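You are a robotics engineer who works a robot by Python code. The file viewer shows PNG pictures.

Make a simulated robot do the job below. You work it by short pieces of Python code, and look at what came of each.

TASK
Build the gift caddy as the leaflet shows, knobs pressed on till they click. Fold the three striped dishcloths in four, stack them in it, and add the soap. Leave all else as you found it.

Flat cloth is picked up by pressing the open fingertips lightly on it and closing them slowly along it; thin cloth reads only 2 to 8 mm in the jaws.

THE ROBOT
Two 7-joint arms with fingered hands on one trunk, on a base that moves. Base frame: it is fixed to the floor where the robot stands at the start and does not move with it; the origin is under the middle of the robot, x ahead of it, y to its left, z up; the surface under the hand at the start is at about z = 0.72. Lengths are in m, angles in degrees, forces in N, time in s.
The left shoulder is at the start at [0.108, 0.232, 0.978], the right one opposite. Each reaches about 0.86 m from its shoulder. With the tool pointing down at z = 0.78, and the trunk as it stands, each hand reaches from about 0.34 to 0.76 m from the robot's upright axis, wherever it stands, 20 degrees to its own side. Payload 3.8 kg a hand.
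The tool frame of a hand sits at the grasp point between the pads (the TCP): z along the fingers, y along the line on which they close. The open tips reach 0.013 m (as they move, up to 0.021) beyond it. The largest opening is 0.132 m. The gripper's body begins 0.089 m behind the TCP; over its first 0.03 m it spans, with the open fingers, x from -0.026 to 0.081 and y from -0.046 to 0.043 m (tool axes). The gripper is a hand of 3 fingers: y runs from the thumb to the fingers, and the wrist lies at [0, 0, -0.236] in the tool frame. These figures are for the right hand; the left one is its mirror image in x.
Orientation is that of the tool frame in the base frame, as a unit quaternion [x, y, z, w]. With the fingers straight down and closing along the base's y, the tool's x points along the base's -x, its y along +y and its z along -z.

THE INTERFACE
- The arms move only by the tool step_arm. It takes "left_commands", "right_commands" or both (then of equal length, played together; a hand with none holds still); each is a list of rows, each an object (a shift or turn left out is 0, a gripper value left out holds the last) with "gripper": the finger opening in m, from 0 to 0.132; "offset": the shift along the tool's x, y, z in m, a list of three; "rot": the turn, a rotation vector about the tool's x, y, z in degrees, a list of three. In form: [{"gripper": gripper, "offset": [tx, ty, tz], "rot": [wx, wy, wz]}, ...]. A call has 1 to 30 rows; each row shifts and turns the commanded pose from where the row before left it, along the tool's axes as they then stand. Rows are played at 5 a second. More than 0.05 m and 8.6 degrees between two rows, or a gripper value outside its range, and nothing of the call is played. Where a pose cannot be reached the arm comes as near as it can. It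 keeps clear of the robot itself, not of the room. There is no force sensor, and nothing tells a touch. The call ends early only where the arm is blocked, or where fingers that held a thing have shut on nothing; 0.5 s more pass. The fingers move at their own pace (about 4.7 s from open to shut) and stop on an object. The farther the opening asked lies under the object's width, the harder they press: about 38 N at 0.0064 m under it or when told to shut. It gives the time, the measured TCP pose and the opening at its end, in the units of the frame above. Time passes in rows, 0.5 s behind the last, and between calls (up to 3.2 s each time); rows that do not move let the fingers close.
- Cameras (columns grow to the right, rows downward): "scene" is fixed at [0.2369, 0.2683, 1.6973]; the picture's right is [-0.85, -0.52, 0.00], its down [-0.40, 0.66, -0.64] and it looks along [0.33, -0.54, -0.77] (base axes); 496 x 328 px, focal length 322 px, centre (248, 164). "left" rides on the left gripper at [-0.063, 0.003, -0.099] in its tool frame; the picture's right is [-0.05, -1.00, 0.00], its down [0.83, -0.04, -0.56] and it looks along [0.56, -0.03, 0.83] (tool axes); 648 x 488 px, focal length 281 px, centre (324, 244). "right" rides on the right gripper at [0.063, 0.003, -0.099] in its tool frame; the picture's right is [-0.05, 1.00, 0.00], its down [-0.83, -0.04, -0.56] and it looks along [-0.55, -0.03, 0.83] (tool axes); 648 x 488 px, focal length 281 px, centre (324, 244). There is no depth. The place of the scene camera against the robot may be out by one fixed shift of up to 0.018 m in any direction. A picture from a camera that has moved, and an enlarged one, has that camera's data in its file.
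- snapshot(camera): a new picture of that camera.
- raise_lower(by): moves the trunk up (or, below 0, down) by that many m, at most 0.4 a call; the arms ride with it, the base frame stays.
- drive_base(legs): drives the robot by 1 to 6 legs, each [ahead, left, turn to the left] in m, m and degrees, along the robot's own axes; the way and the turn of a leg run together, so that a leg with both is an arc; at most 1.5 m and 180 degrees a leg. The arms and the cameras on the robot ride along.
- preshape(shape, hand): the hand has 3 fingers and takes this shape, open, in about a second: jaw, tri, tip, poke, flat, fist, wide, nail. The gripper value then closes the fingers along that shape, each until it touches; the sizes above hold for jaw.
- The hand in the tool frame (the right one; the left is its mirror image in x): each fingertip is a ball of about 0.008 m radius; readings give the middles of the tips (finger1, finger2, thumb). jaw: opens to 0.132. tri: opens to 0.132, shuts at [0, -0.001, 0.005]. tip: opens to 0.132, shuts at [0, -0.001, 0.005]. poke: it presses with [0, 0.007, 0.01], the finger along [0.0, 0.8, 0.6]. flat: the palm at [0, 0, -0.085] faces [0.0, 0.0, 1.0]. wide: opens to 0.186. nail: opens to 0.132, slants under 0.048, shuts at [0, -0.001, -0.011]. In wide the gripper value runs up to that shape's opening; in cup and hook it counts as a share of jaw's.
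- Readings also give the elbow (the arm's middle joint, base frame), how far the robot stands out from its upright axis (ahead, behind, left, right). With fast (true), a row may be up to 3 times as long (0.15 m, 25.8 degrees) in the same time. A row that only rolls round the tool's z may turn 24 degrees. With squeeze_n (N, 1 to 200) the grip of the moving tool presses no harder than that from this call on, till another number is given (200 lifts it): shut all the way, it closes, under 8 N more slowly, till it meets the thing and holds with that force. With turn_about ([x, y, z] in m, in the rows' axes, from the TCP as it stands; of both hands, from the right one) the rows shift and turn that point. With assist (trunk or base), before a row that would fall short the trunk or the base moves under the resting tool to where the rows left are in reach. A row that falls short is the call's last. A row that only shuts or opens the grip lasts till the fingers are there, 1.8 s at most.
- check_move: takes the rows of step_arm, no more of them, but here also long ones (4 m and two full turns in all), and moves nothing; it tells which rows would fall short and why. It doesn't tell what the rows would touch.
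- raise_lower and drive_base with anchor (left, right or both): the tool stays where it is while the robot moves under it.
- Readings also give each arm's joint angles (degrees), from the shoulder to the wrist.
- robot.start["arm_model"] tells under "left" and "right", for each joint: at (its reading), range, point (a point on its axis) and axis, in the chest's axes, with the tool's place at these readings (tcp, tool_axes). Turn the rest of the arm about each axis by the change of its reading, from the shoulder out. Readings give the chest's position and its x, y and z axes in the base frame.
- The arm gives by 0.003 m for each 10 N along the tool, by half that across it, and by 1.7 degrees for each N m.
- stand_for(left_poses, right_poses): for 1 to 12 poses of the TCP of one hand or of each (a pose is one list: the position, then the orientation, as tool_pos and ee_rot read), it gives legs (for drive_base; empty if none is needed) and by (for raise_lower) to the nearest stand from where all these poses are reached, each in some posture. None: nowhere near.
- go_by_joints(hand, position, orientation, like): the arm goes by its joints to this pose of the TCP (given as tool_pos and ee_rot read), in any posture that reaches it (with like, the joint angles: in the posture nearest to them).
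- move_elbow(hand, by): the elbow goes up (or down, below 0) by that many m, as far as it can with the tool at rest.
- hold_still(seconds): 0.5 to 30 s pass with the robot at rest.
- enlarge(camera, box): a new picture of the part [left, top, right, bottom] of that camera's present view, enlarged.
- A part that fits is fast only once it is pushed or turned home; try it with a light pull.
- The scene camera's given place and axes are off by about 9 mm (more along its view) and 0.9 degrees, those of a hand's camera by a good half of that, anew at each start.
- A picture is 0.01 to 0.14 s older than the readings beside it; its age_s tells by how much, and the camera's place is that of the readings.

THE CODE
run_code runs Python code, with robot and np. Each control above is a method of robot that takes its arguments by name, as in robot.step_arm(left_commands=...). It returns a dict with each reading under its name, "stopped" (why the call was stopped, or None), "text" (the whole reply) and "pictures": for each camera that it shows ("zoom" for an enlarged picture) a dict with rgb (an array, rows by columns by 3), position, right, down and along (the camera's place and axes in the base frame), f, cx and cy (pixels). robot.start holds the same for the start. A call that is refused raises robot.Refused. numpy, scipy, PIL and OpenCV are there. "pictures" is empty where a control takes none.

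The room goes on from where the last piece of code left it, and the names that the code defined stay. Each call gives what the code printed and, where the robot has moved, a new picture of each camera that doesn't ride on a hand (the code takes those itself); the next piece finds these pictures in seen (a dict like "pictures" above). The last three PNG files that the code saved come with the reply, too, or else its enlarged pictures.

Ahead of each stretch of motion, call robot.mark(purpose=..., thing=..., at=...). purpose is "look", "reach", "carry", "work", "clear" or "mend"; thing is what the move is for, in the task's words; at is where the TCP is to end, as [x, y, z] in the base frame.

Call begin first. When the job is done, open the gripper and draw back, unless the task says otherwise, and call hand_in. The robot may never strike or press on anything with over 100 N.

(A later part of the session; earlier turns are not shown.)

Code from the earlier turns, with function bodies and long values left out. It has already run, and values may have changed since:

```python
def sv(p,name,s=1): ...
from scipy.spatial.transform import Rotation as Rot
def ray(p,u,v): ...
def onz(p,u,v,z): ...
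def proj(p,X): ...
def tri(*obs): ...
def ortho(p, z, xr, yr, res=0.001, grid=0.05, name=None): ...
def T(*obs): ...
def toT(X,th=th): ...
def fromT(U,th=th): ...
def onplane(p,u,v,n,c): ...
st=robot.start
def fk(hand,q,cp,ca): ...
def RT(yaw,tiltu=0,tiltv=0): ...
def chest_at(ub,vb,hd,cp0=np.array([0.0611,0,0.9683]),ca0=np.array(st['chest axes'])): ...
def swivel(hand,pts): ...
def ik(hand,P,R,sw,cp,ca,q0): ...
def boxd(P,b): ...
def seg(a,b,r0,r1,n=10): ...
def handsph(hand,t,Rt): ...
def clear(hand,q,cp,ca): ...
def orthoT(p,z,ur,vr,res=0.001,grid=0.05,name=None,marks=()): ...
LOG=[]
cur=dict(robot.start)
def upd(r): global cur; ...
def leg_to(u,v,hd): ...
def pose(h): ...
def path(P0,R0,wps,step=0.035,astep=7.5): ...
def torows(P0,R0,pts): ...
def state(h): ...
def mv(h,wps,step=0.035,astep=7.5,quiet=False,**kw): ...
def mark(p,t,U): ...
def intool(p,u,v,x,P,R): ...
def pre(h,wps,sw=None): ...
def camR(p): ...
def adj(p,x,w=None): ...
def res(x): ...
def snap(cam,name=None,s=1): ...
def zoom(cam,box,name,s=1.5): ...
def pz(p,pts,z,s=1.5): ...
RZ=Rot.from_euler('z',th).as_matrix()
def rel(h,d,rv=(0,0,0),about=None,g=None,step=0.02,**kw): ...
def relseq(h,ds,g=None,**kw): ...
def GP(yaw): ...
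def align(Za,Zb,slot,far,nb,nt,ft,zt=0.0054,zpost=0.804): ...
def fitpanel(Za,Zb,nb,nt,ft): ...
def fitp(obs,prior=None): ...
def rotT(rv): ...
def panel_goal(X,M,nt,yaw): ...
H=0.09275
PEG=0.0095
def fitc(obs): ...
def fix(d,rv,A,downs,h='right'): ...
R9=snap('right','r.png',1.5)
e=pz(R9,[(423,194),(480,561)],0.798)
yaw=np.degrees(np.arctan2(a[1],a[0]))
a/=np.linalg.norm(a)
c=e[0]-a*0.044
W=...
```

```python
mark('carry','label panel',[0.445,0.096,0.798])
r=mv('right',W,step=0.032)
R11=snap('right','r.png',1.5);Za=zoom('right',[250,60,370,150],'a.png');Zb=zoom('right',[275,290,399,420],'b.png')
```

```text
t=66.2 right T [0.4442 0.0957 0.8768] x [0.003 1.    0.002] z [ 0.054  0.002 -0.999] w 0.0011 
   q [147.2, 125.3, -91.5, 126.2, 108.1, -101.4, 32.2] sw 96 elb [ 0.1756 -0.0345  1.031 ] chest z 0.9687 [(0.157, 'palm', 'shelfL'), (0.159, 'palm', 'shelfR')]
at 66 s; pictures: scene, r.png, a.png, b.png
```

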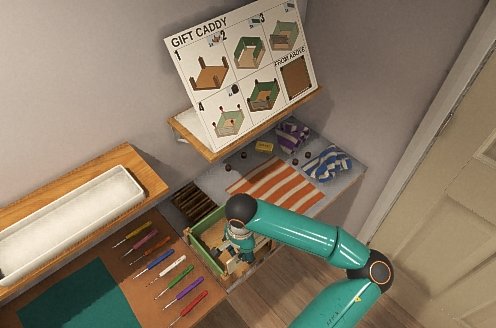

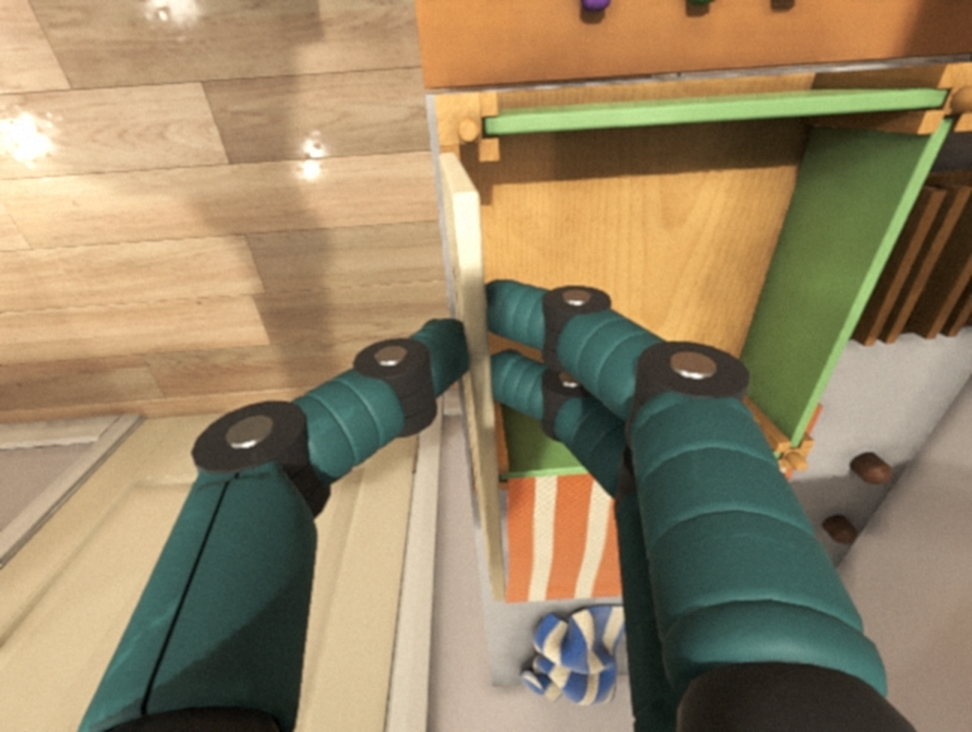

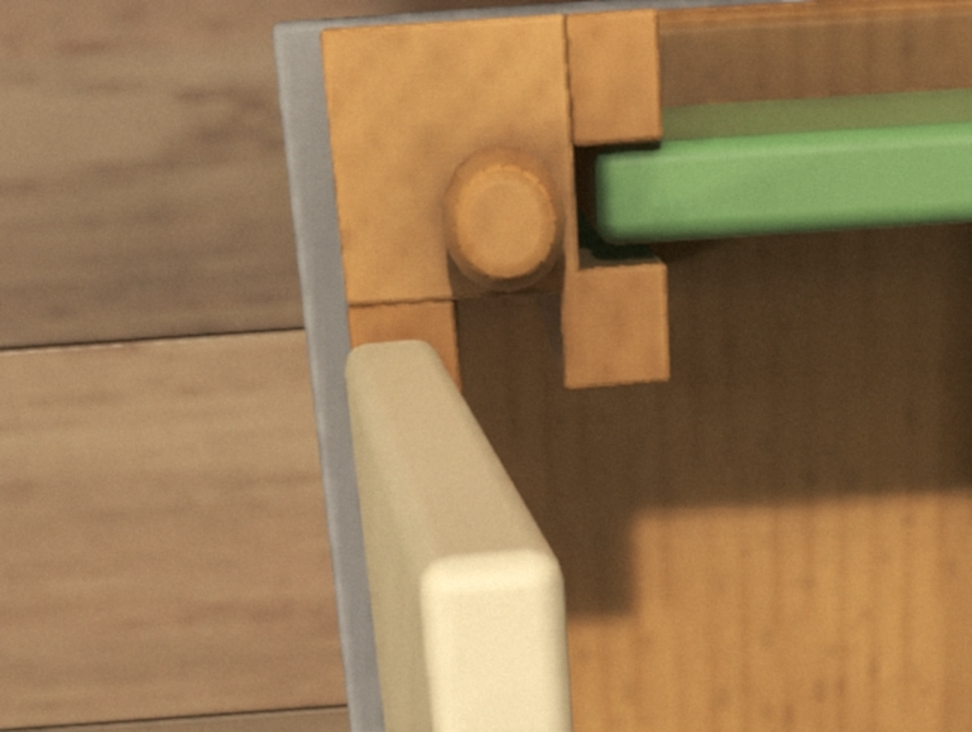

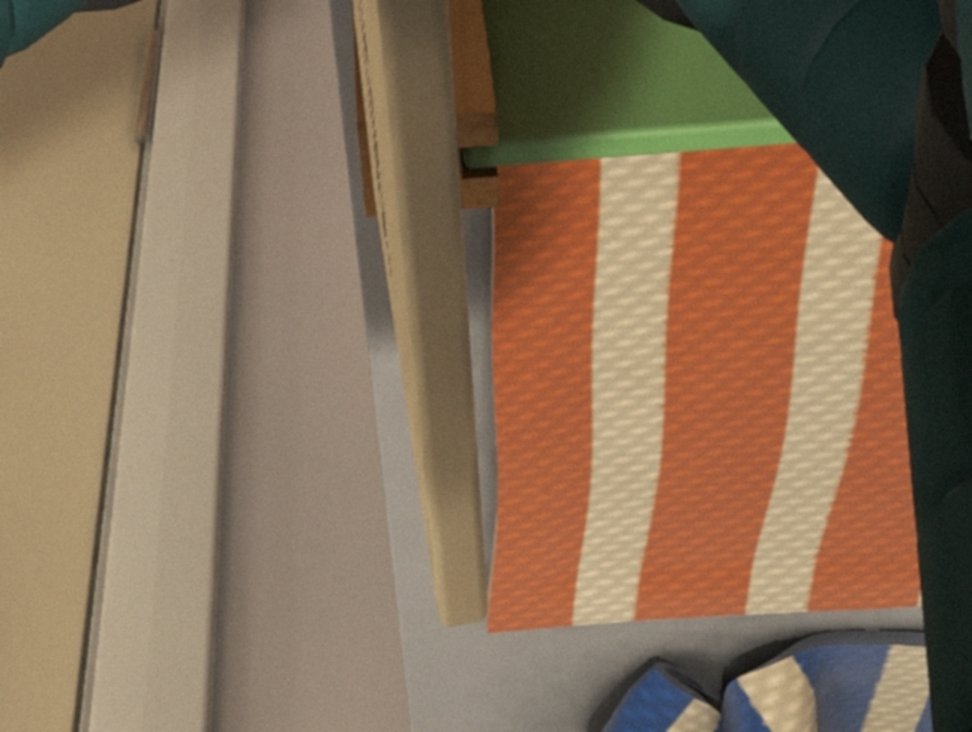

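```python
C=fitc([(Za,(323,29),[-H-.011,H+.011,0]),(Za,(657,10),[-H+.011,H+.011,0]),(Za,(661,140),[-H+.011,H+.0037,0]),(Za,(669,381),[-H+.011,H-.011,0]),(Za,(566,388),[-H+.0037,H-.011,0]),(Za,(348,305),[-H-.011,H-.0051,0]),(Za,(455,299),[-H-.0037,H-.0051,0]),(Za,(503,221),[-H,H,PEG],3),
 (Zb,(366,216),[-H-.011,-H-.011,0]),(Zb,(497,206),[-H+.011,-H-.011,0]),(Zb,(496,113),[-H+.011,-H+.011,0],2),(R11,(798,460),[H,-H,PEG],1.5),(R11,(966,100),[H,H,PEG],2)])
X,M=fitp([(Za,(389,341),[0,0,-0.0654]),(Za,(490,554),[0,0,0]),(Zb,(464,625),[-0.1708,0,0])])
print('slot near',C([-H,H-.0051,0]),'far',C([-H,-H+.0051,0]))
```

```text
caddy [0.5393 0.0537 0.8017] [-0.46  1.09 -0.32] res [-0.4  1.1  0.2  0.6 -0.  -0.5 -0.9 -1.2 -0.3 -1.6  1.3  1.1 -0.5  0.5
  1.7  0.2 -1.1  1.1  0.4 -1.2 -0.7 -1.5 -0.3  1.9  4.8 -0.2 -2.   4.8]
in hand [ 0.0447  0.0005 -0.0073] [ 7.8  -0.64  0.57] res [ 0.   0.   0.  -0.   0.  -0.  -0.2]
nb [0.4391 0.1413 0.819 ] nt [0.4444 0.1405 0.8842] ft [ 0.4457 -0.0315  0.8819] fb [ 0.4403 -0.0307  0.8167]
pinch in panel [-0.0449 -0.0007 -0.0117]
slot near [0.447  0.1418 0.8027] far [ 0.4461 -0.0335  0.8041]
at 66 s; pictures: none, as the robot has not moved
```

```python
C=fitc([(Za,(323,29),[-H-.011,H+.011,0]),(Za,(657,10),[-H+.011,H+.011,0]),(Za,(661,140),[-H+.011,H+.0037,0]),(Za,(669,381),[-H+.011,H-.011,0]),(Za,(566,388),[-H+.0037,H-.011,0]),(Za,(348,305),[-H-.011,H-.0051,0]),(Za,(455,299),[-H-.0037,H-.0051,0]),(Za,(503,221),[-H,H,PEG],3),
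 (Zb,(366,216),[-H-.011,-H-.011,0]),(Zb,(497,206),[-H+.011,-H-.011,0]),(Zb,(496,113),[-H+.011,-H+.011,0],2),(R11,(798,460),[H,-H,PEG],2)])
def goal_from(C,X,M,near,far,gap,height):
    sn,sf=fromT(C(near)),fromT(C(far));c0=(sn-sf)/np.linalg.norm(sn-sf);up=fromT(C([0,0,1])-C([0,0,0]));up-=c0*(up@c0);up/=np.linalg.norm(up)
    Ms=np.stack([c0,np.cross(up,c0),up],1);Q=Ms@M.T;P,R=pose('right')
    nb=sn-c0*gap+up*height
    print('slot',toT(sn),toT(sf),'rot',(RZ.T@Rot.from_matrix(Q).as_rotvec(degrees=True)).round(2),'shift',toT(nb)-X[0])
    return nb+Q@(P-fromT(X[0])),Q@R
P1,R1_=goal_from(C,X,M,[-H,H-.0051,0],[-H,-H+.0051,0],0.001,0.0035)
P,R=pose('right')
r=upd(robot.step_arm(right_commands=torows(P,R,[(P1+[0,0,z],R1_,None) for z in(0.011,0.006,0)])));state('right')
R11=snap('right');Za=zoom('right',[250,60,370,150],'a.png');Zb=zoom('right',[275,290,399,420],'b.png')
```

```text
caddy [0.5393 0.0537 0.8033] [-0.29  0.3  -0.3 ] res [-1.1  0.5  0.7 -0.2  0.6 -0.7 -0.3 -0.5 -0.2 -1.   0.8  1.2 -0.7  0.7
  1.   0.4 -1.   0.3  0.7 -0.6 -0.6 -1.1  1.2  3.  -1.3  1.3]
slot [0.447  0.1419 0.8033] [ 0.4461 -0.0334  0.8042] rot [-1.05 -4.41 -0.73] shift [ 0.0079 -0.0004 -0.0122]
t=67.3 right T [0.4476 0.0968 0.8663] x [ 0.017  1.    -0.014] z [ 0.123 -0.016 -0.992] w 0.0011 
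   q [146.2, 127.8, -91.8, 130.0, 104.7, -97.1, 33.4] sw 95 elb [ 0.162  -0.0342  1.0269] chest z 0.9687 [(0.164, 'palm', 'shelfL'), (0.166, 'wrist', 'shelfL')]
at 67 s; pictures: scene, a.png, b.png
```

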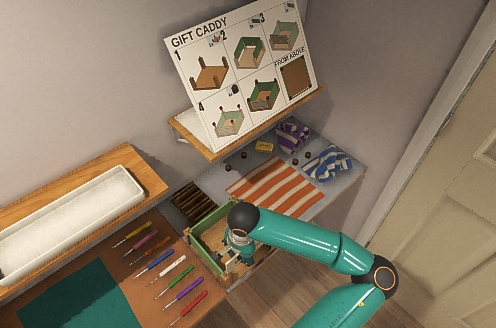

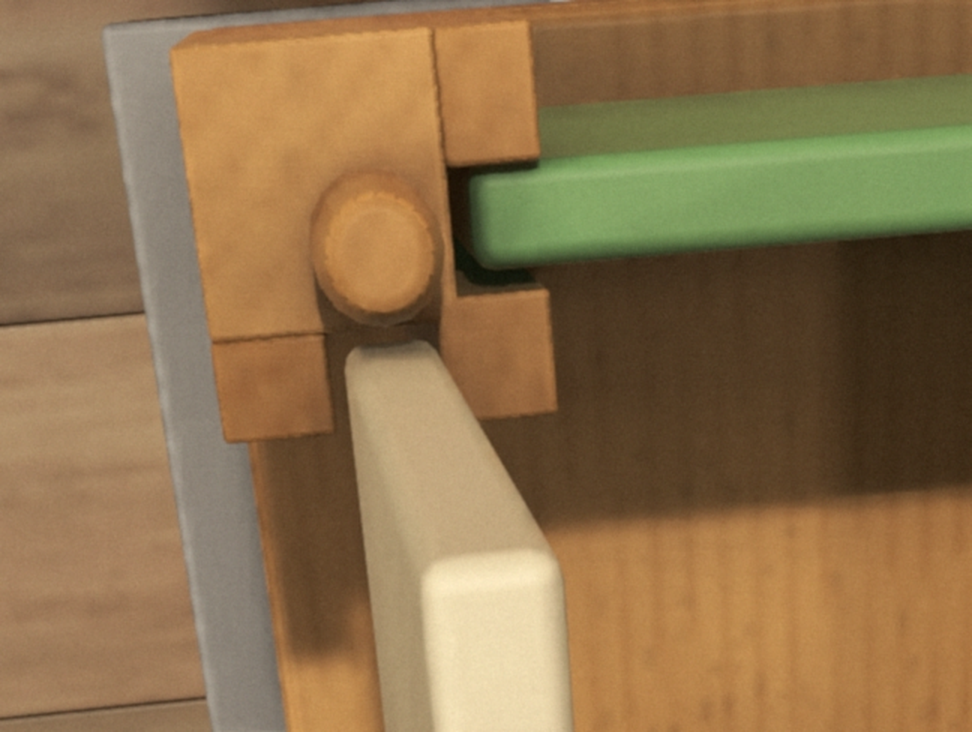

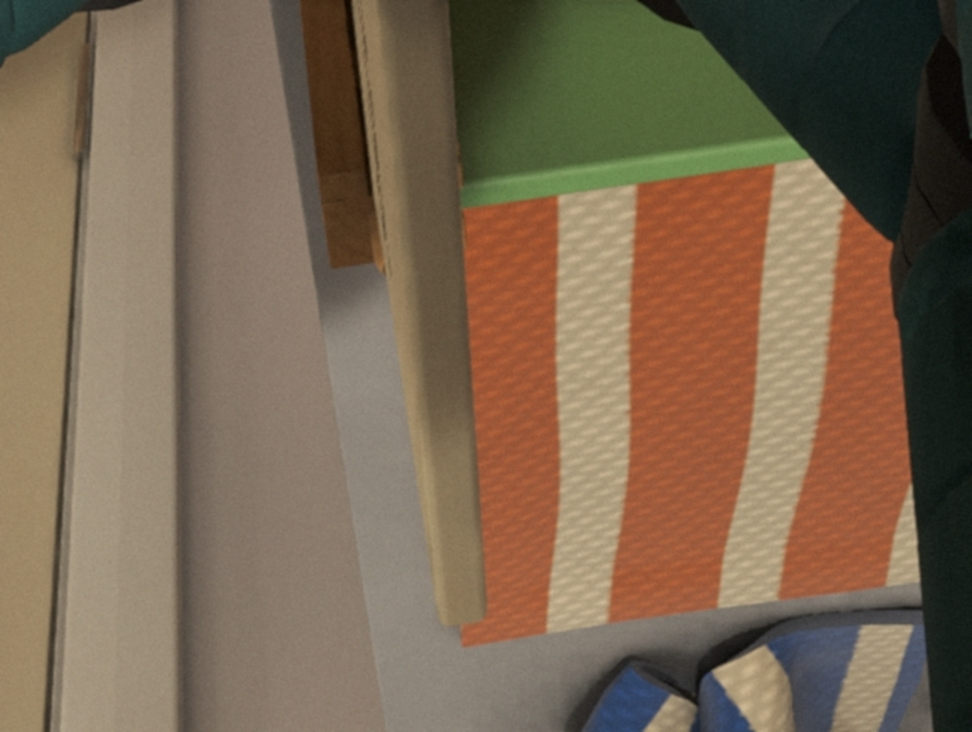

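```python
C=fitc([(Za,(171,48),[-H-.011,H+.011,0]),(Za,(529,20),[-H+.011,H+.011,0]),(Za,(539,160),[-H+.011,H+.0037,0]),(Za,(557,411),[-H+.011,H-.011,0]),(Za,(225,442),[-H-.011,H-.011,0]),(Za,(333,432),[-H-.0037,H-.011,0]),(Za,(212,342),[-H-.011,H-.0051,0]),(Za,(325,334),[-H-.0037,H-.0051,0]),(Za,(376,251),[-H,H,PEG],3),
 (Zb,(331,268),[-H-.011,-H-.011,0]),(Zb,(320,174),[-H-.011,-H+.011,0],2),(Zb,(366,170),[-H-.0037,-H+.011,0],2)])
X,M=fitp([(Za,(389,341),[0,0,-0.0654]),(Za,(490,554),[0,0,0]),(Zb,(463,625),[-0.1708,0,0])])
P1,R1_=goal_from(C,X,M,[-H,H-.0051,0],[-H,-H+.0051,0],0.001,0.0035)
```

```text
caddy [0.5391 0.0537 0.804 ] [-0.34 -0.06 -0.25] res [-1.3  0.2  0.5  0.5 -0.3 -2.  -1.2  1.4  0.5 -0.1  2.9  0.1 -0.5  0.8
 -0.7 -1.   0.9  0.7  0.1 -0.1 -1.   0.5 -0.3 -0.9 -1.5 -0.2]
in hand [ 0.0447  0.0003 -0.0072] [ 7.68 -0.71  0.56] res [ 0.   0.   0.  -0.   0.  -0.  -0.6]
nb [0.447  0.1414 0.8074] nt [0.4477 0.1416 0.8728] ft [ 0.4466 -0.0304  0.8732] fb [ 0.4459 -0.0306  0.8078]
pinch in panel [-0.0448 -0.0009 -0.0116]
slot [0.4467 0.1417 0.8033] [ 0.446  -0.0336  0.8044] rot [-0.22 -0.66  0.14] shift [-0.0003 -0.0007 -0.0006]
at 67 s; pictures: none, as the robot has not moved
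```

```python
mark('work','label panel',[0.447,0.096,0.797])
fix([-0.0001,-0.0007,0],[0,-0.5,0],X[0],[0.001,0.003,0.006,0.010,0.015])
Za=zoom('right',[250,60,370,150],'a.png');Zb=zoom('right',[275,290,399,420],'b.png')
```

```text
t=68.6 right T [0.4469 0.0982 0.8521] x [ 0.013  1.    -0.016] z [ 0.139 -0.018 -0.99 ] w 0.0014 
   q [144.7, 129.1, -93.1, 132.0, 102.7, -94.0, 33.2] sw 94 elb [ 0.1546 -0.0343  1.025 ] chest z 0.969 [(0.169, 'palm', 'shelfL'), (0.171, 'wrist', 'shelfL')]
at 69 s; pictures: scene, a.png, b.png
```

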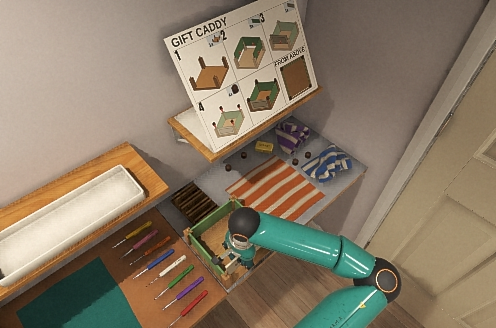

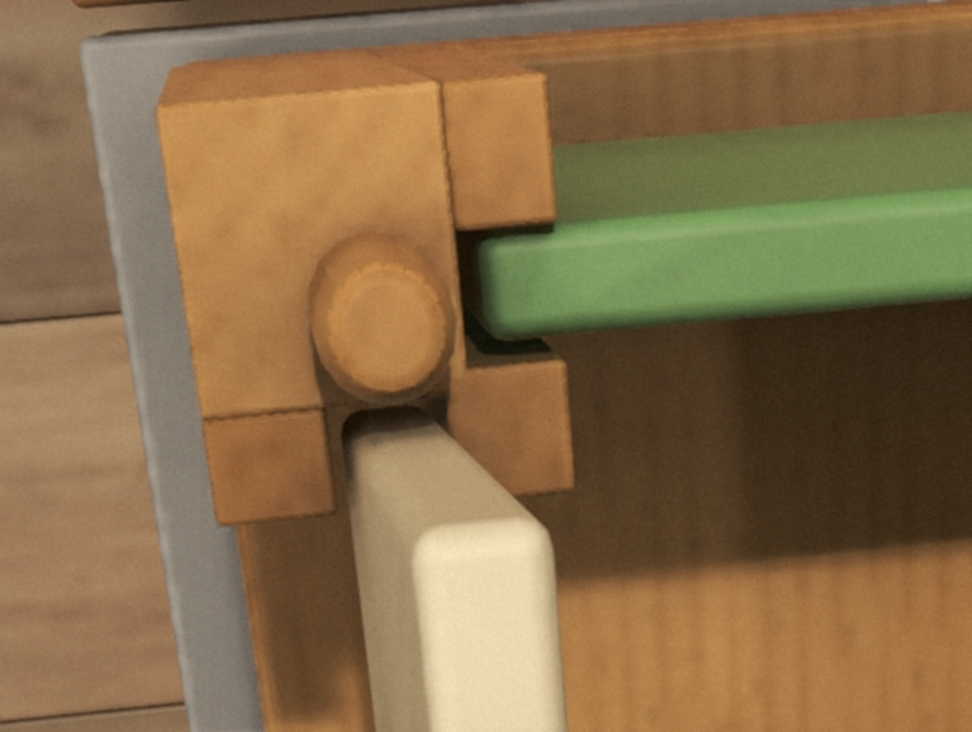

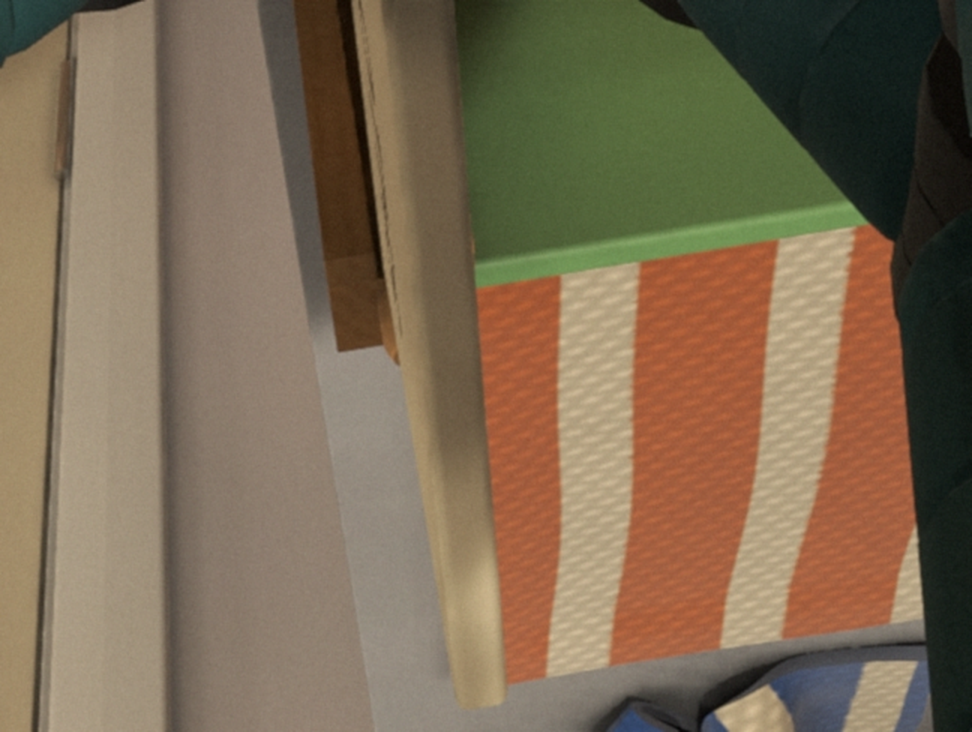

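```python
C=fitc([(Za,(157,107),[-H-.011,H+.011,0]),(Za,(546,72),[-H+.011,H+.011,0]),(Za,(555,223),[-H+.011,H+.0037,0]),(Za,(574,488),[-H+.011,H-.011,0]),(Za,(219,525),[-H-.011,H-.011,0]),(Za,(333,513),[-H-.0037,H-.011,0]),(Za,(203,419),[-H-.011,H-.0051,0]),(Za,(323,408),[-H-.0037,H-.0051,0]),(Za,(385,325),[-H,H,PEG],3),
 (Zb,(338,352),[-H-.011,-H-.011,0]),(Zb,(325,259),[-H-.011,-H+.011,0],2),(Zb,(374,254),[-H-.0037,-H+.011,0],2)])
X,M=fitp([(Za,(383,408),[0,0,-0.0654]),(Za,(482,521),[0,0,0]),(Zb,(481,707),[-0.1708,0,0])])
print('slot near',C([-H,H-.0051,0]),'far',C([-H,-H+.0051,0]))
Zs=zoom('scene',[225,205,308,290],'c.png',2);Zc=zoom('right',[280,310,361,371],'b.png')
```

```text
caddy [0.5387 0.0527 0.804 ] [-0.36 -0.02  0.02] res [-1.1 -1.4 -0.7  1.8 -0.  -2.6 -1.3  2.  -1.  -0.6  3.7 -0.1 -0.5  0.6
  1.1  0.2  0.3  1.   0.  -0.1 -0.3  0.5 -0.1 -1.  -1.6 -0.1]
in hand [ 0.0451 -0.0001 -0.0042] [8.32 3.71 0.91] res [ 0.   0.   0.  -0.   0.  -0.  -0.6]
nb [0.4464 0.138  0.7903] nt [0.4468 0.1434 0.8555] ft [ 0.4465 -0.0281  0.8696] fb [ 0.4461 -0.0334  0.8044]
pinch in panel [-0.0444 -0.0009 -0.012 ]
slot near [0.446  0.1403 0.8034] far [ 0.446  -0.035   0.8045]
at 69 s; pictures: c.png, b.png
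```

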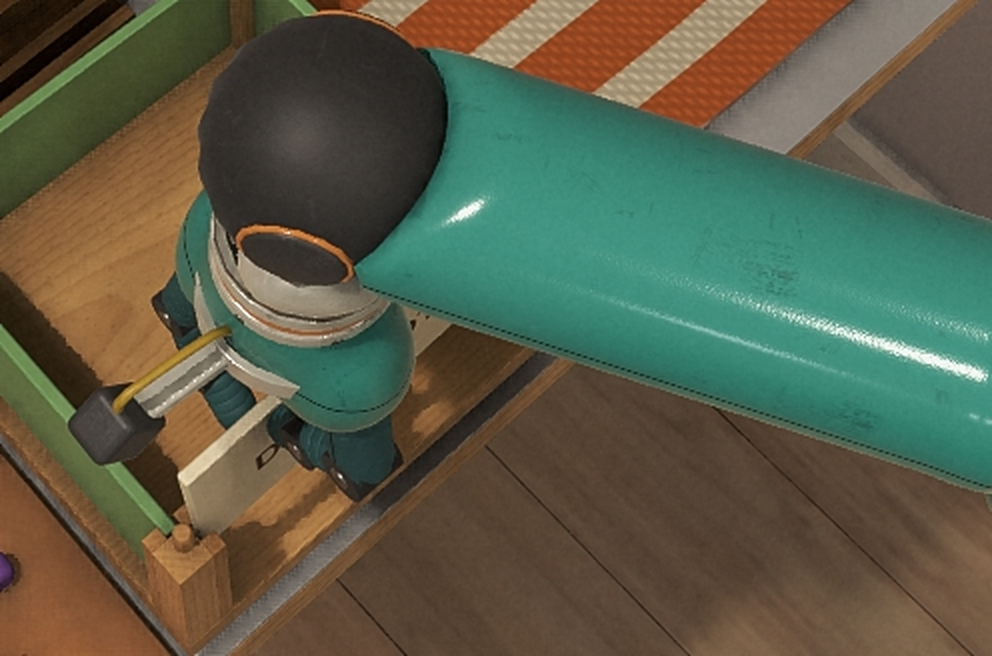

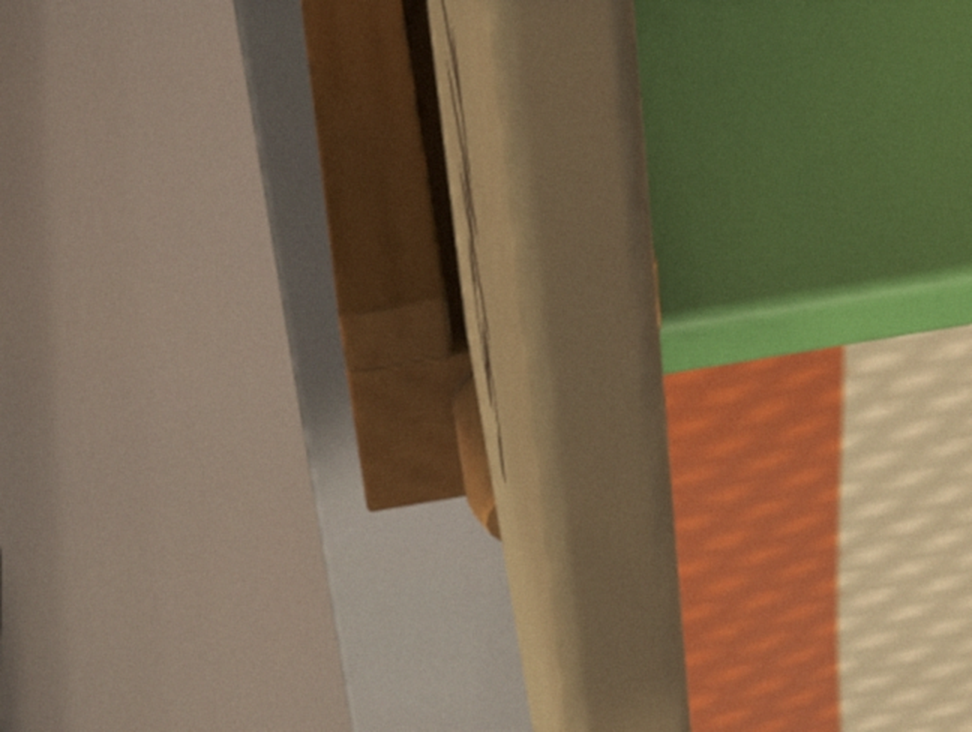

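```python
mark('mend','label panel',[0.4465,0.0985,0.857])
fix([0,0.0004,0.005],[0,0,-0.5],[0.446,0.139,0.8034],[0.001,0])
Za=zoom('right',[250,60,370,150],'a.png');Zb=zoom('right',[275,290,399,420],'b.png');Zc=zoom('right',[280,300,361,361],'c.png')
```

```text
t=69.3 right T [0.4464 0.0964 0.8559] x [ 0.022  1.    -0.019] z [ 0.139 -0.021 -0.99 ] w 0.0014 
   q [144.8, 129.0, -92.4, 131.7, 103.0, -94.7, 33.5] sw 94 elb [ 0.1546 -0.0343  1.025 ] chest z 0.9687 [(0.169, 'palm', 'shelfL'), (0.171, 'wrist', 'shelfL')]
at 69 s; pictures: scene, a.png, b.png, c.png
```

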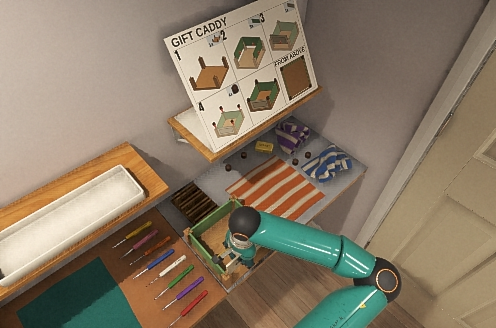

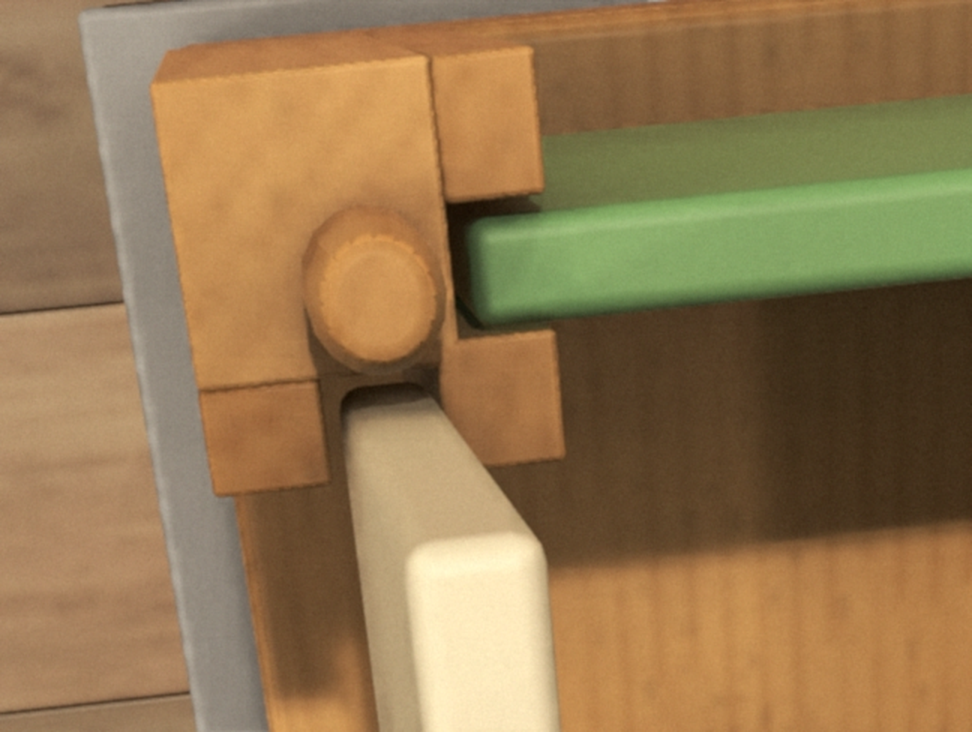

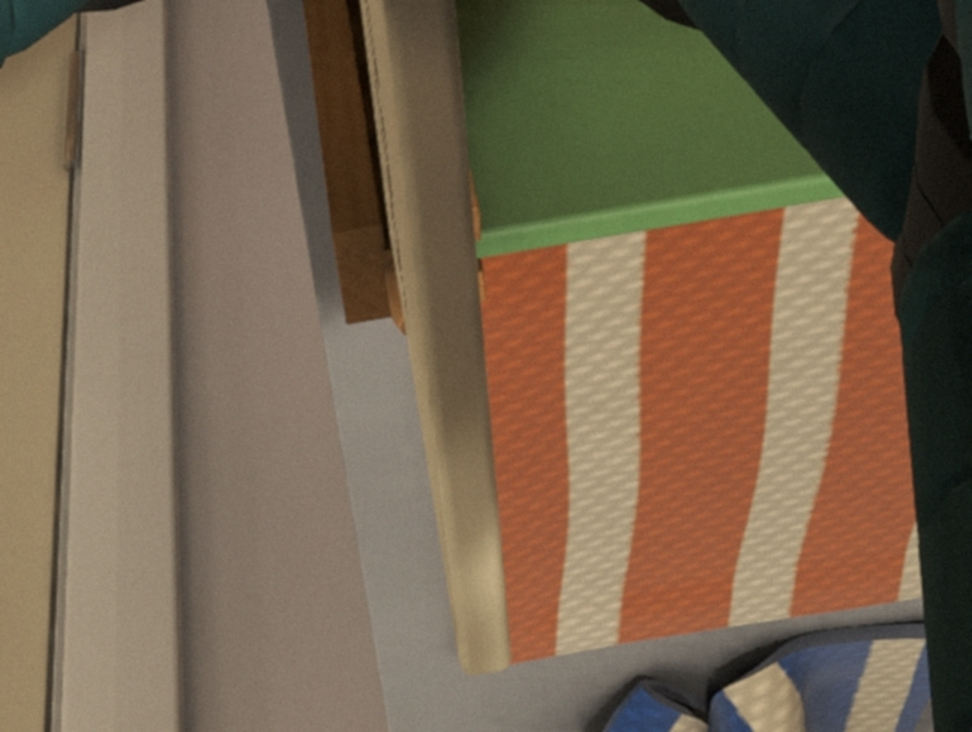

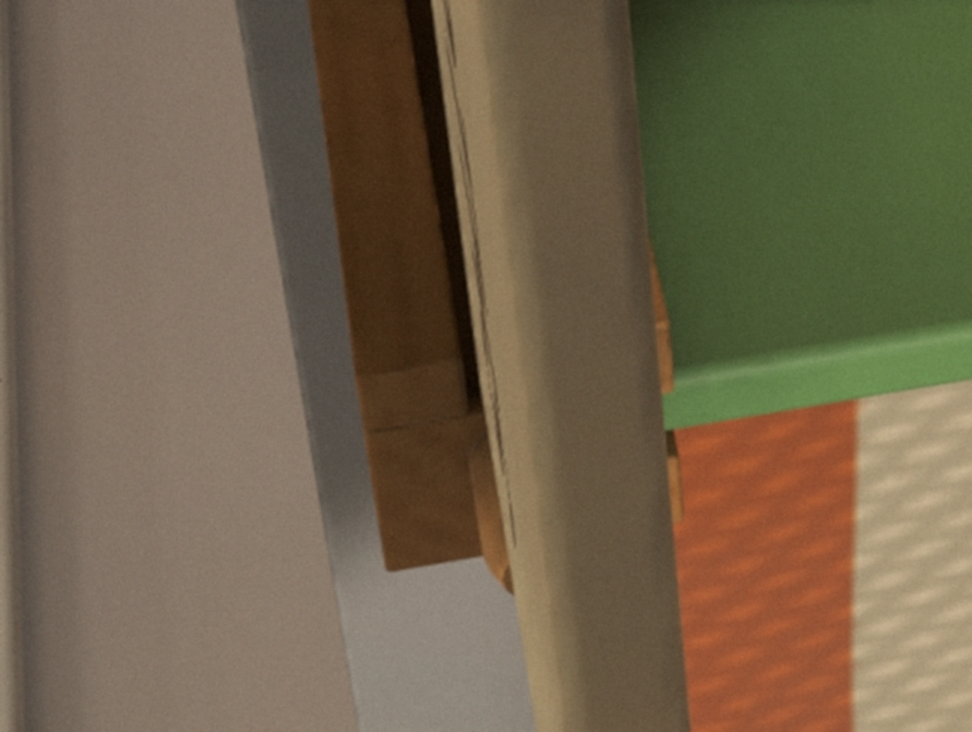

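```python
X,M=fitp([(Za,(381,385),[0,0,-0.0654]),(Za,(474,536),[0,0,0]),(Zb,(486,671),[-0.1708,0,0])])
relseq('right',[[0,0.0003,0.003],[0,0,0.003]])
Za=zoom('right',[250,60,370,150],'a.png');Zb=zoom('right',[275,290,399,420],'b.png');Zc=zoom('right',[280,300,361,361],'c.png')
```

```text
in hand [ 0.0447 -0.0005 -0.005 ] [8.   2.01 1.44] res [ 0.   0.   0.  -0.   0.  -0.  -0.6]
nb [0.4462 0.1376 0.7946] nt [0.4462 0.1412 0.8599] ft [ 0.4464 -0.0305  0.8694] fb [ 0.4464 -0.0342  0.8041]
pinch in panel [-0.0444 -0.0009 -0.0114]
t=70.0 right T [0.4469 0.0967 0.8619] x [ 0.021  1.    -0.017] z [ 0.138 -0.02  -0.99 ] w 0.0017 
   q [145.1, 128.7, -91.5, 131.2, 103.8, -95.6, 33.7] sw 95 elb [ 0.1569 -0.0346  1.0259] chest z 0.9687 [(0.167, 'palm', 'shelfL'), (0.17, 'wrist', 'shelfL')]
at 70 s; pictures: scene, a.png, b.png, c.png
```

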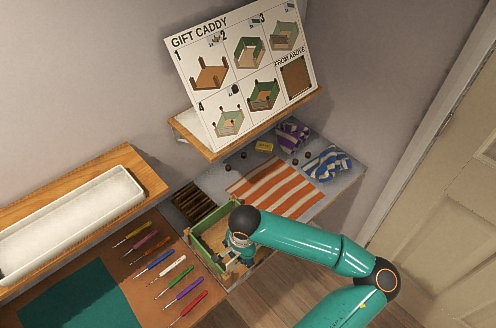

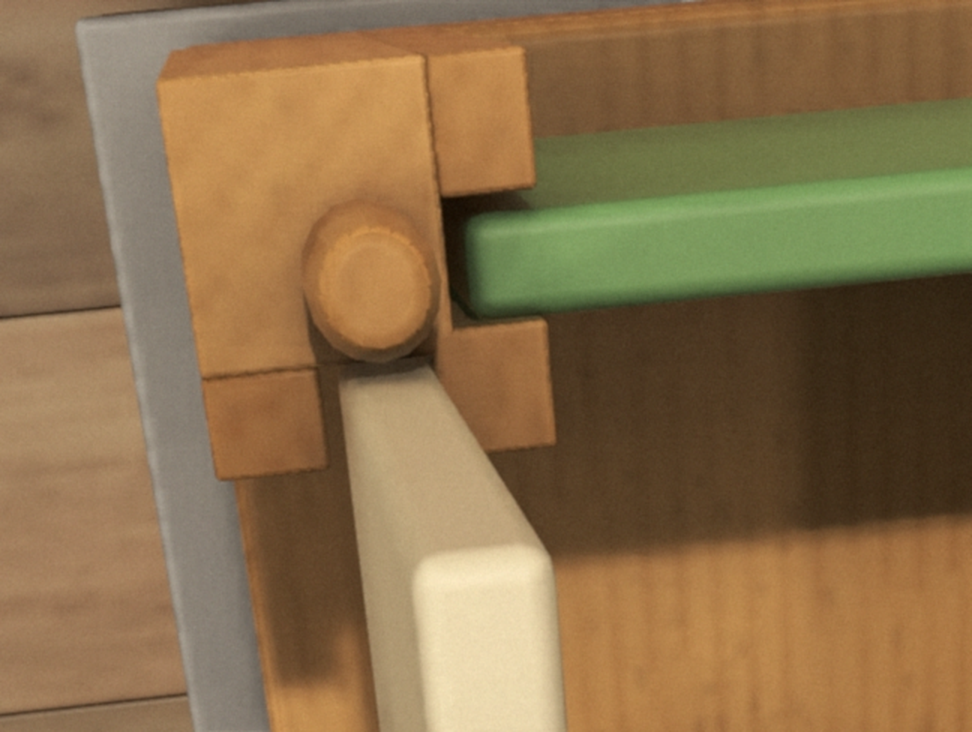

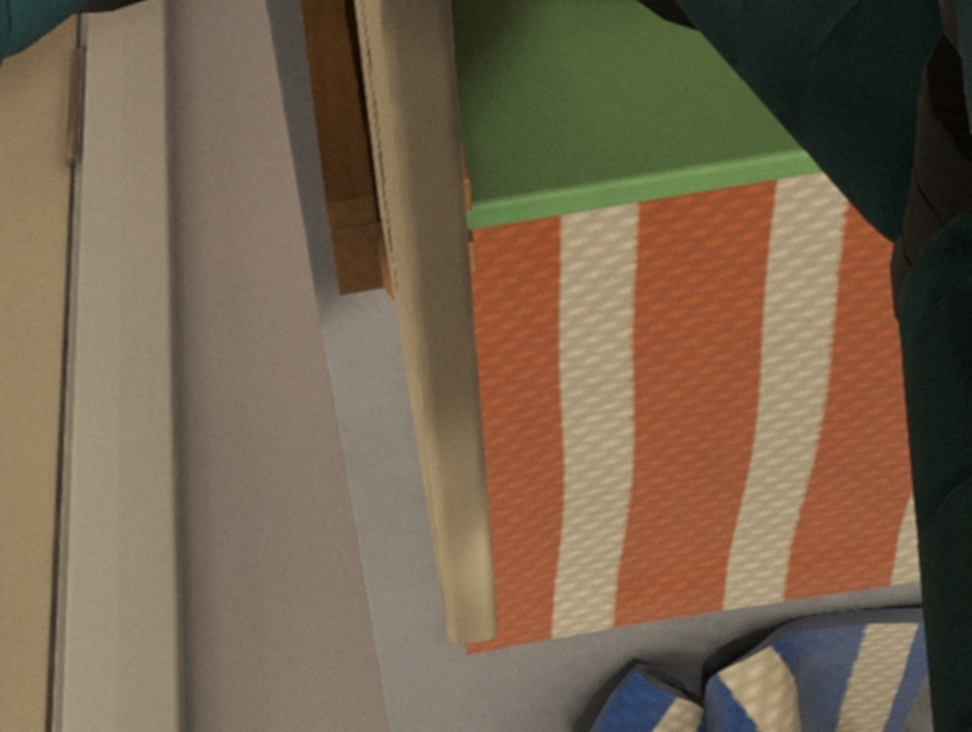

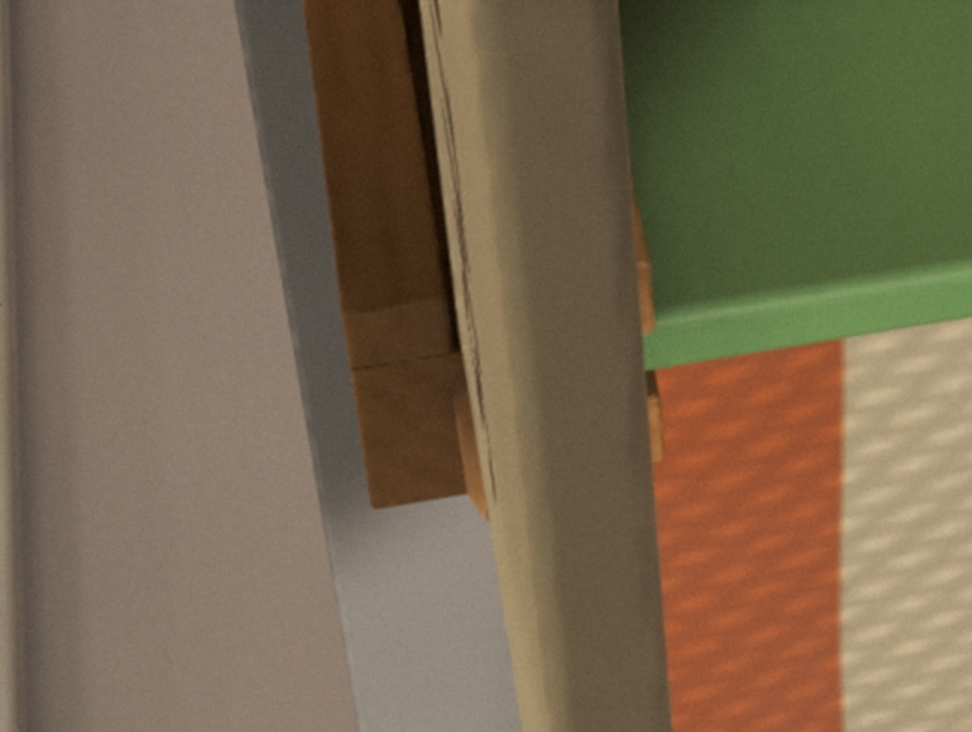

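```python
mark('work','label panel',[0.447,0.096,0.797])
relseq('right',[[-0.0002,0,-0.002],[0,0,-0.003],[0,0,-0.004]])
Za=zoom('right',[250,60,370,150],'a.png');Zb=zoom('right',[275,290,399,420],'b.png')
```

```text
t=71.0 right T [0.4468 0.0971 0.8524] x [ 0.021  1.    -0.017] z [ 0.138 -0.02  -0.99 ] w 0.002 
   q [144.1, 129.1, -92.5, 132.0, 102.8, -93.9, 33.7] sw 94 elb [ 0.1546 -0.0341  1.0261] chest z 0.9687 [(0.169, 'palm', 'shelfL'), (0.171, 'wrist', 'shelfL')]
at 71 s; pictures: scene, a.png, b.png
```

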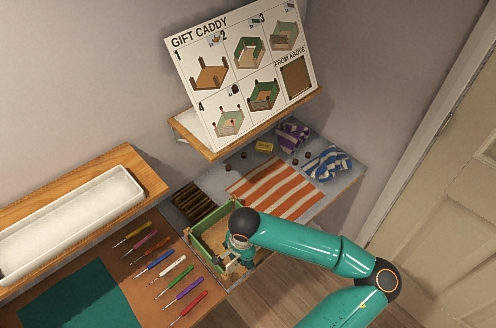

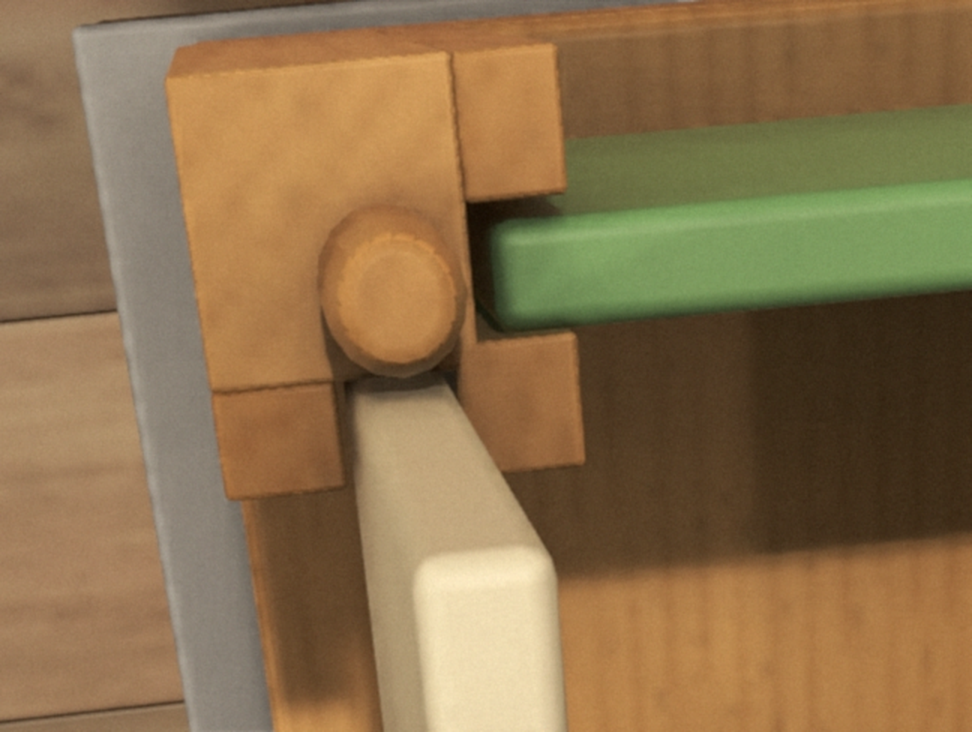

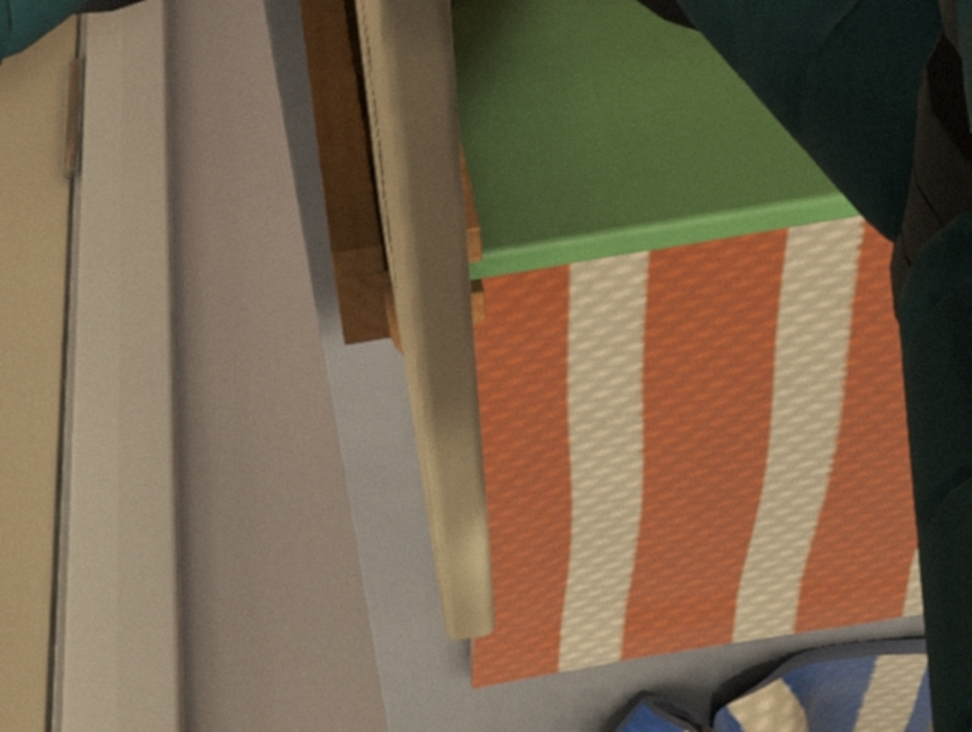

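```python
fix([0,-0.0004,0],[0.6,0,0],[0.4465,0.14,0.80],[0.006,0.016,0.028,0.040,0.048,0.0535])
R8=snap('right','r.png',1.5);Zs=zoom('scene',[180,195,300,300],'c.png',2)
```

```text
t=72.5 right T [0.4465 0.096  0.7985] x [ 0.021  1.    -0.005] z [ 0.138 -0.007 -0.99 ] w 0.002 
   q [139.8, 130.7, -100.0, 134.5, 96.6, -84.2, 32.9] sw 87 elb [ 0.145 -0.033  1.023] chest z 0.968 [(0.152, 'palm', 'table'), (0.162, 'cam', 'table')]
at 73 s; pictures: scene, r.png, c.png
```

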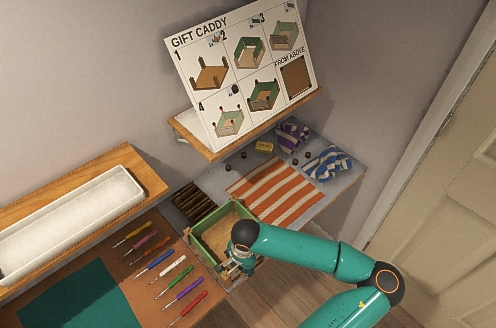

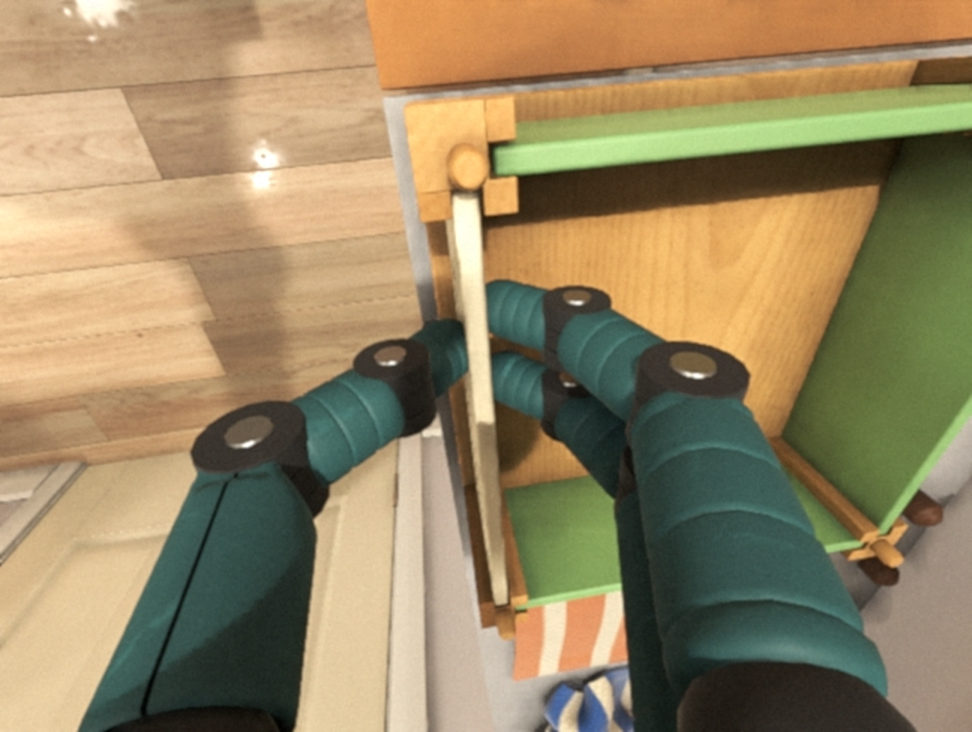

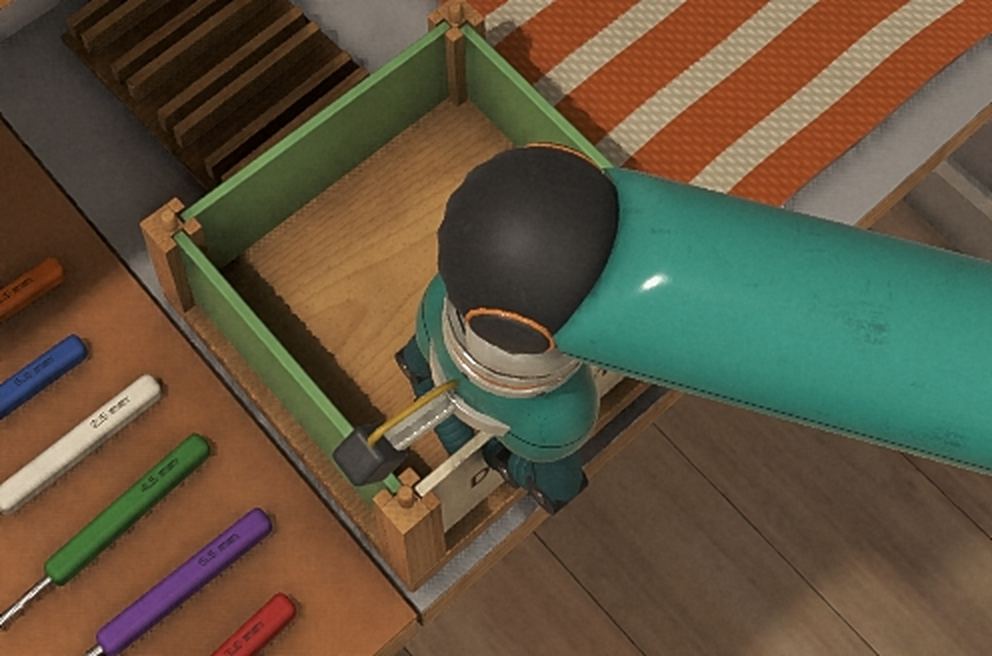

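```python
P,R=pose('right')
mark('clear','label panel',[0.446,0.096,0.86])
r=upd(robot.step_arm(right_commands=torows(P,R,[(P+[0,0,-0.0005],R,None),(P+[0,0,-0.0005],R,0.02),(P+[0,0,0.015],R,0.02),(P+[0,0,0.04],R,0.03),(P+[0,0,0.065],R,0.045)])));state('right')
# elbow habit from the log
D=[]
for l in LOG[2:]:
    t,Rt,p=fk('right',l['right_joint angles'],l['chest position'],l['chest axes'])
    D.append((np.linalg.norm(p[5]-p[1]),p[5][2]-p[1][2],swivel('right',p),p[3][2]-p[1][2]))
D=np.array(D);A_=np.c_[np.ones(len(D)),D[:,0],D[:,1]];co=np.linalg.lstsq(A_,D[:,2],rcond=None)[0];print(co,np.std(A_@co-D[:,2]))
def natik(h,P,R,cp,ca,q0,dsw=0):
    s=fk(h,q0,cp,ca)[2][1];w=P-0.236*R[:,2]
    sw=co@[1,np.linalg.norm(w-s),w[2]-s[2]]+dsw
    return ik(h,P,R,sw,cp,ca,q0)
KP=dict(K1=([0.786,-0.146,0.742],RT(180,17)),K2=([0.792,-0.233,0.742],RT(180,17)),K3=([0.631,-0.36,0.742],RT(180,17)),K4=([0.621,-0.424,0.742],RT(180,17)),
 BR=([0.631,-0.038,0.84],RT(180,17)),BL=([0.631,0.147,0.84],RT(180,17)),FL=([0.445,0.147,0.82],RT(180,17)),FR=([0.445,-0.038,0.82],RT(180,17)))
for (ub,vb,hd) in [(0.04,0.15,0),(0.04,0.1,0),(0.08,0.15,-10),(0.06,0.05,-10),(0.08,0.2,-10),(0.1,0.15,-20)]:
    cp,ca=chest_at(ub,vb,hd);q=np.array(st['right_joint angles']);o=[]
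    for n,(U,R) in KP.items():
        q,e,es=natik('right',fromT(U),R,cp,ca,q);c=[x for x in clear('right',q,cp,ca) if x[1] in('fore','upper')][0]
        o.append('%s:%.3f %s%s(%d)'%(n,c[0],c[2],'!' if e>0.1 else '',q[3]))
    print(ub,vb,hd,*o)
R8=snap('right','r.png',1.5);Zs=zoom('scene',[180,195,300,300],'c.png',2)
```

```text
t=74.8 right T [0.446  0.096  0.8641] x [ 0.021  1.    -0.006] z [ 0.139 -0.009 -0.99 ] w 0.0442 
   q [145.5, 129.0, -91.4, 130.7, 104.5, -95.9, 33.1] sw 95 elb [ 0.1555 -0.034   1.0251] chest z 0.9688 [(0.168, 'palm', 'shelfL'), (0.171, 'palm', 'shelfR')]
[ 93.82648353 -50.19247024 135.66394477] 2.022864489296851
0.04 0.15 0 K1:0.016 shelfR(57) K2:0.021 shelfR(46) K3:0.062 shelfR(85) K4:0.069 shelfR(75) BR:0.030 shelfR(104) BL:0.031 shelfL(89) FL:0.113 shelfR(126) FR:0.159 frame!(143)
0.04 0.1 0 K1:0.014 shelfR(59) K2:0.018 shelfR(52) K3:0.062 shelfR(92) K4:0.058 frame(85) BR:0.030 shelfR(102) BL:0.031 shelfL(81) FL:0.109 shelfR(118) FR:0.162 frame(142)
0.08 0.15 -10 K1:0.016 shelfR(57) K2:0.020 shelfR(47) K3:0.062 shelfR(86) K4:0.069 shelfR(77) BR:0.030 shelfR(103) BL:0.031 shelfL(87) FL:0.113 shelfR(124) FR:0.154 frame(143)
0.06 0.05 -10 K1:0.019 shelfR(46) K2:0.021 shelfR(43) K3:0.020 frame(94) K4:0.005 frame(89) BR:0.030 shelfR(92) BL:0.031 shelfL(61) FL:0.137 shelfR(103) FR:0.159 shelfR(132)
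0.08 0.2 -10 K1:0.018 shelfR(54) K2:0.024 shelfR(38) K3:0.062 shelfR(78) K4:0.069 shelfR(66) BR:0.030 shelfR(104) BL:0.031 shelfL(93) FL:0.123 shelfR(131) FR:0.166 frame!(143)
0.1 0.15 -20 K1:0.022 shelfR(44) K2:0.027 shelfR(30) K3:0.062 shelfR(81) K4:0.069 shelfR(72) BR:0.030 shelfR(97) BL:0.031 shelfL(79) FL:0.137 shelfR(119) FR:0.153 frame(139)
at 75 s; pictures: scene, r.png, c.png
```

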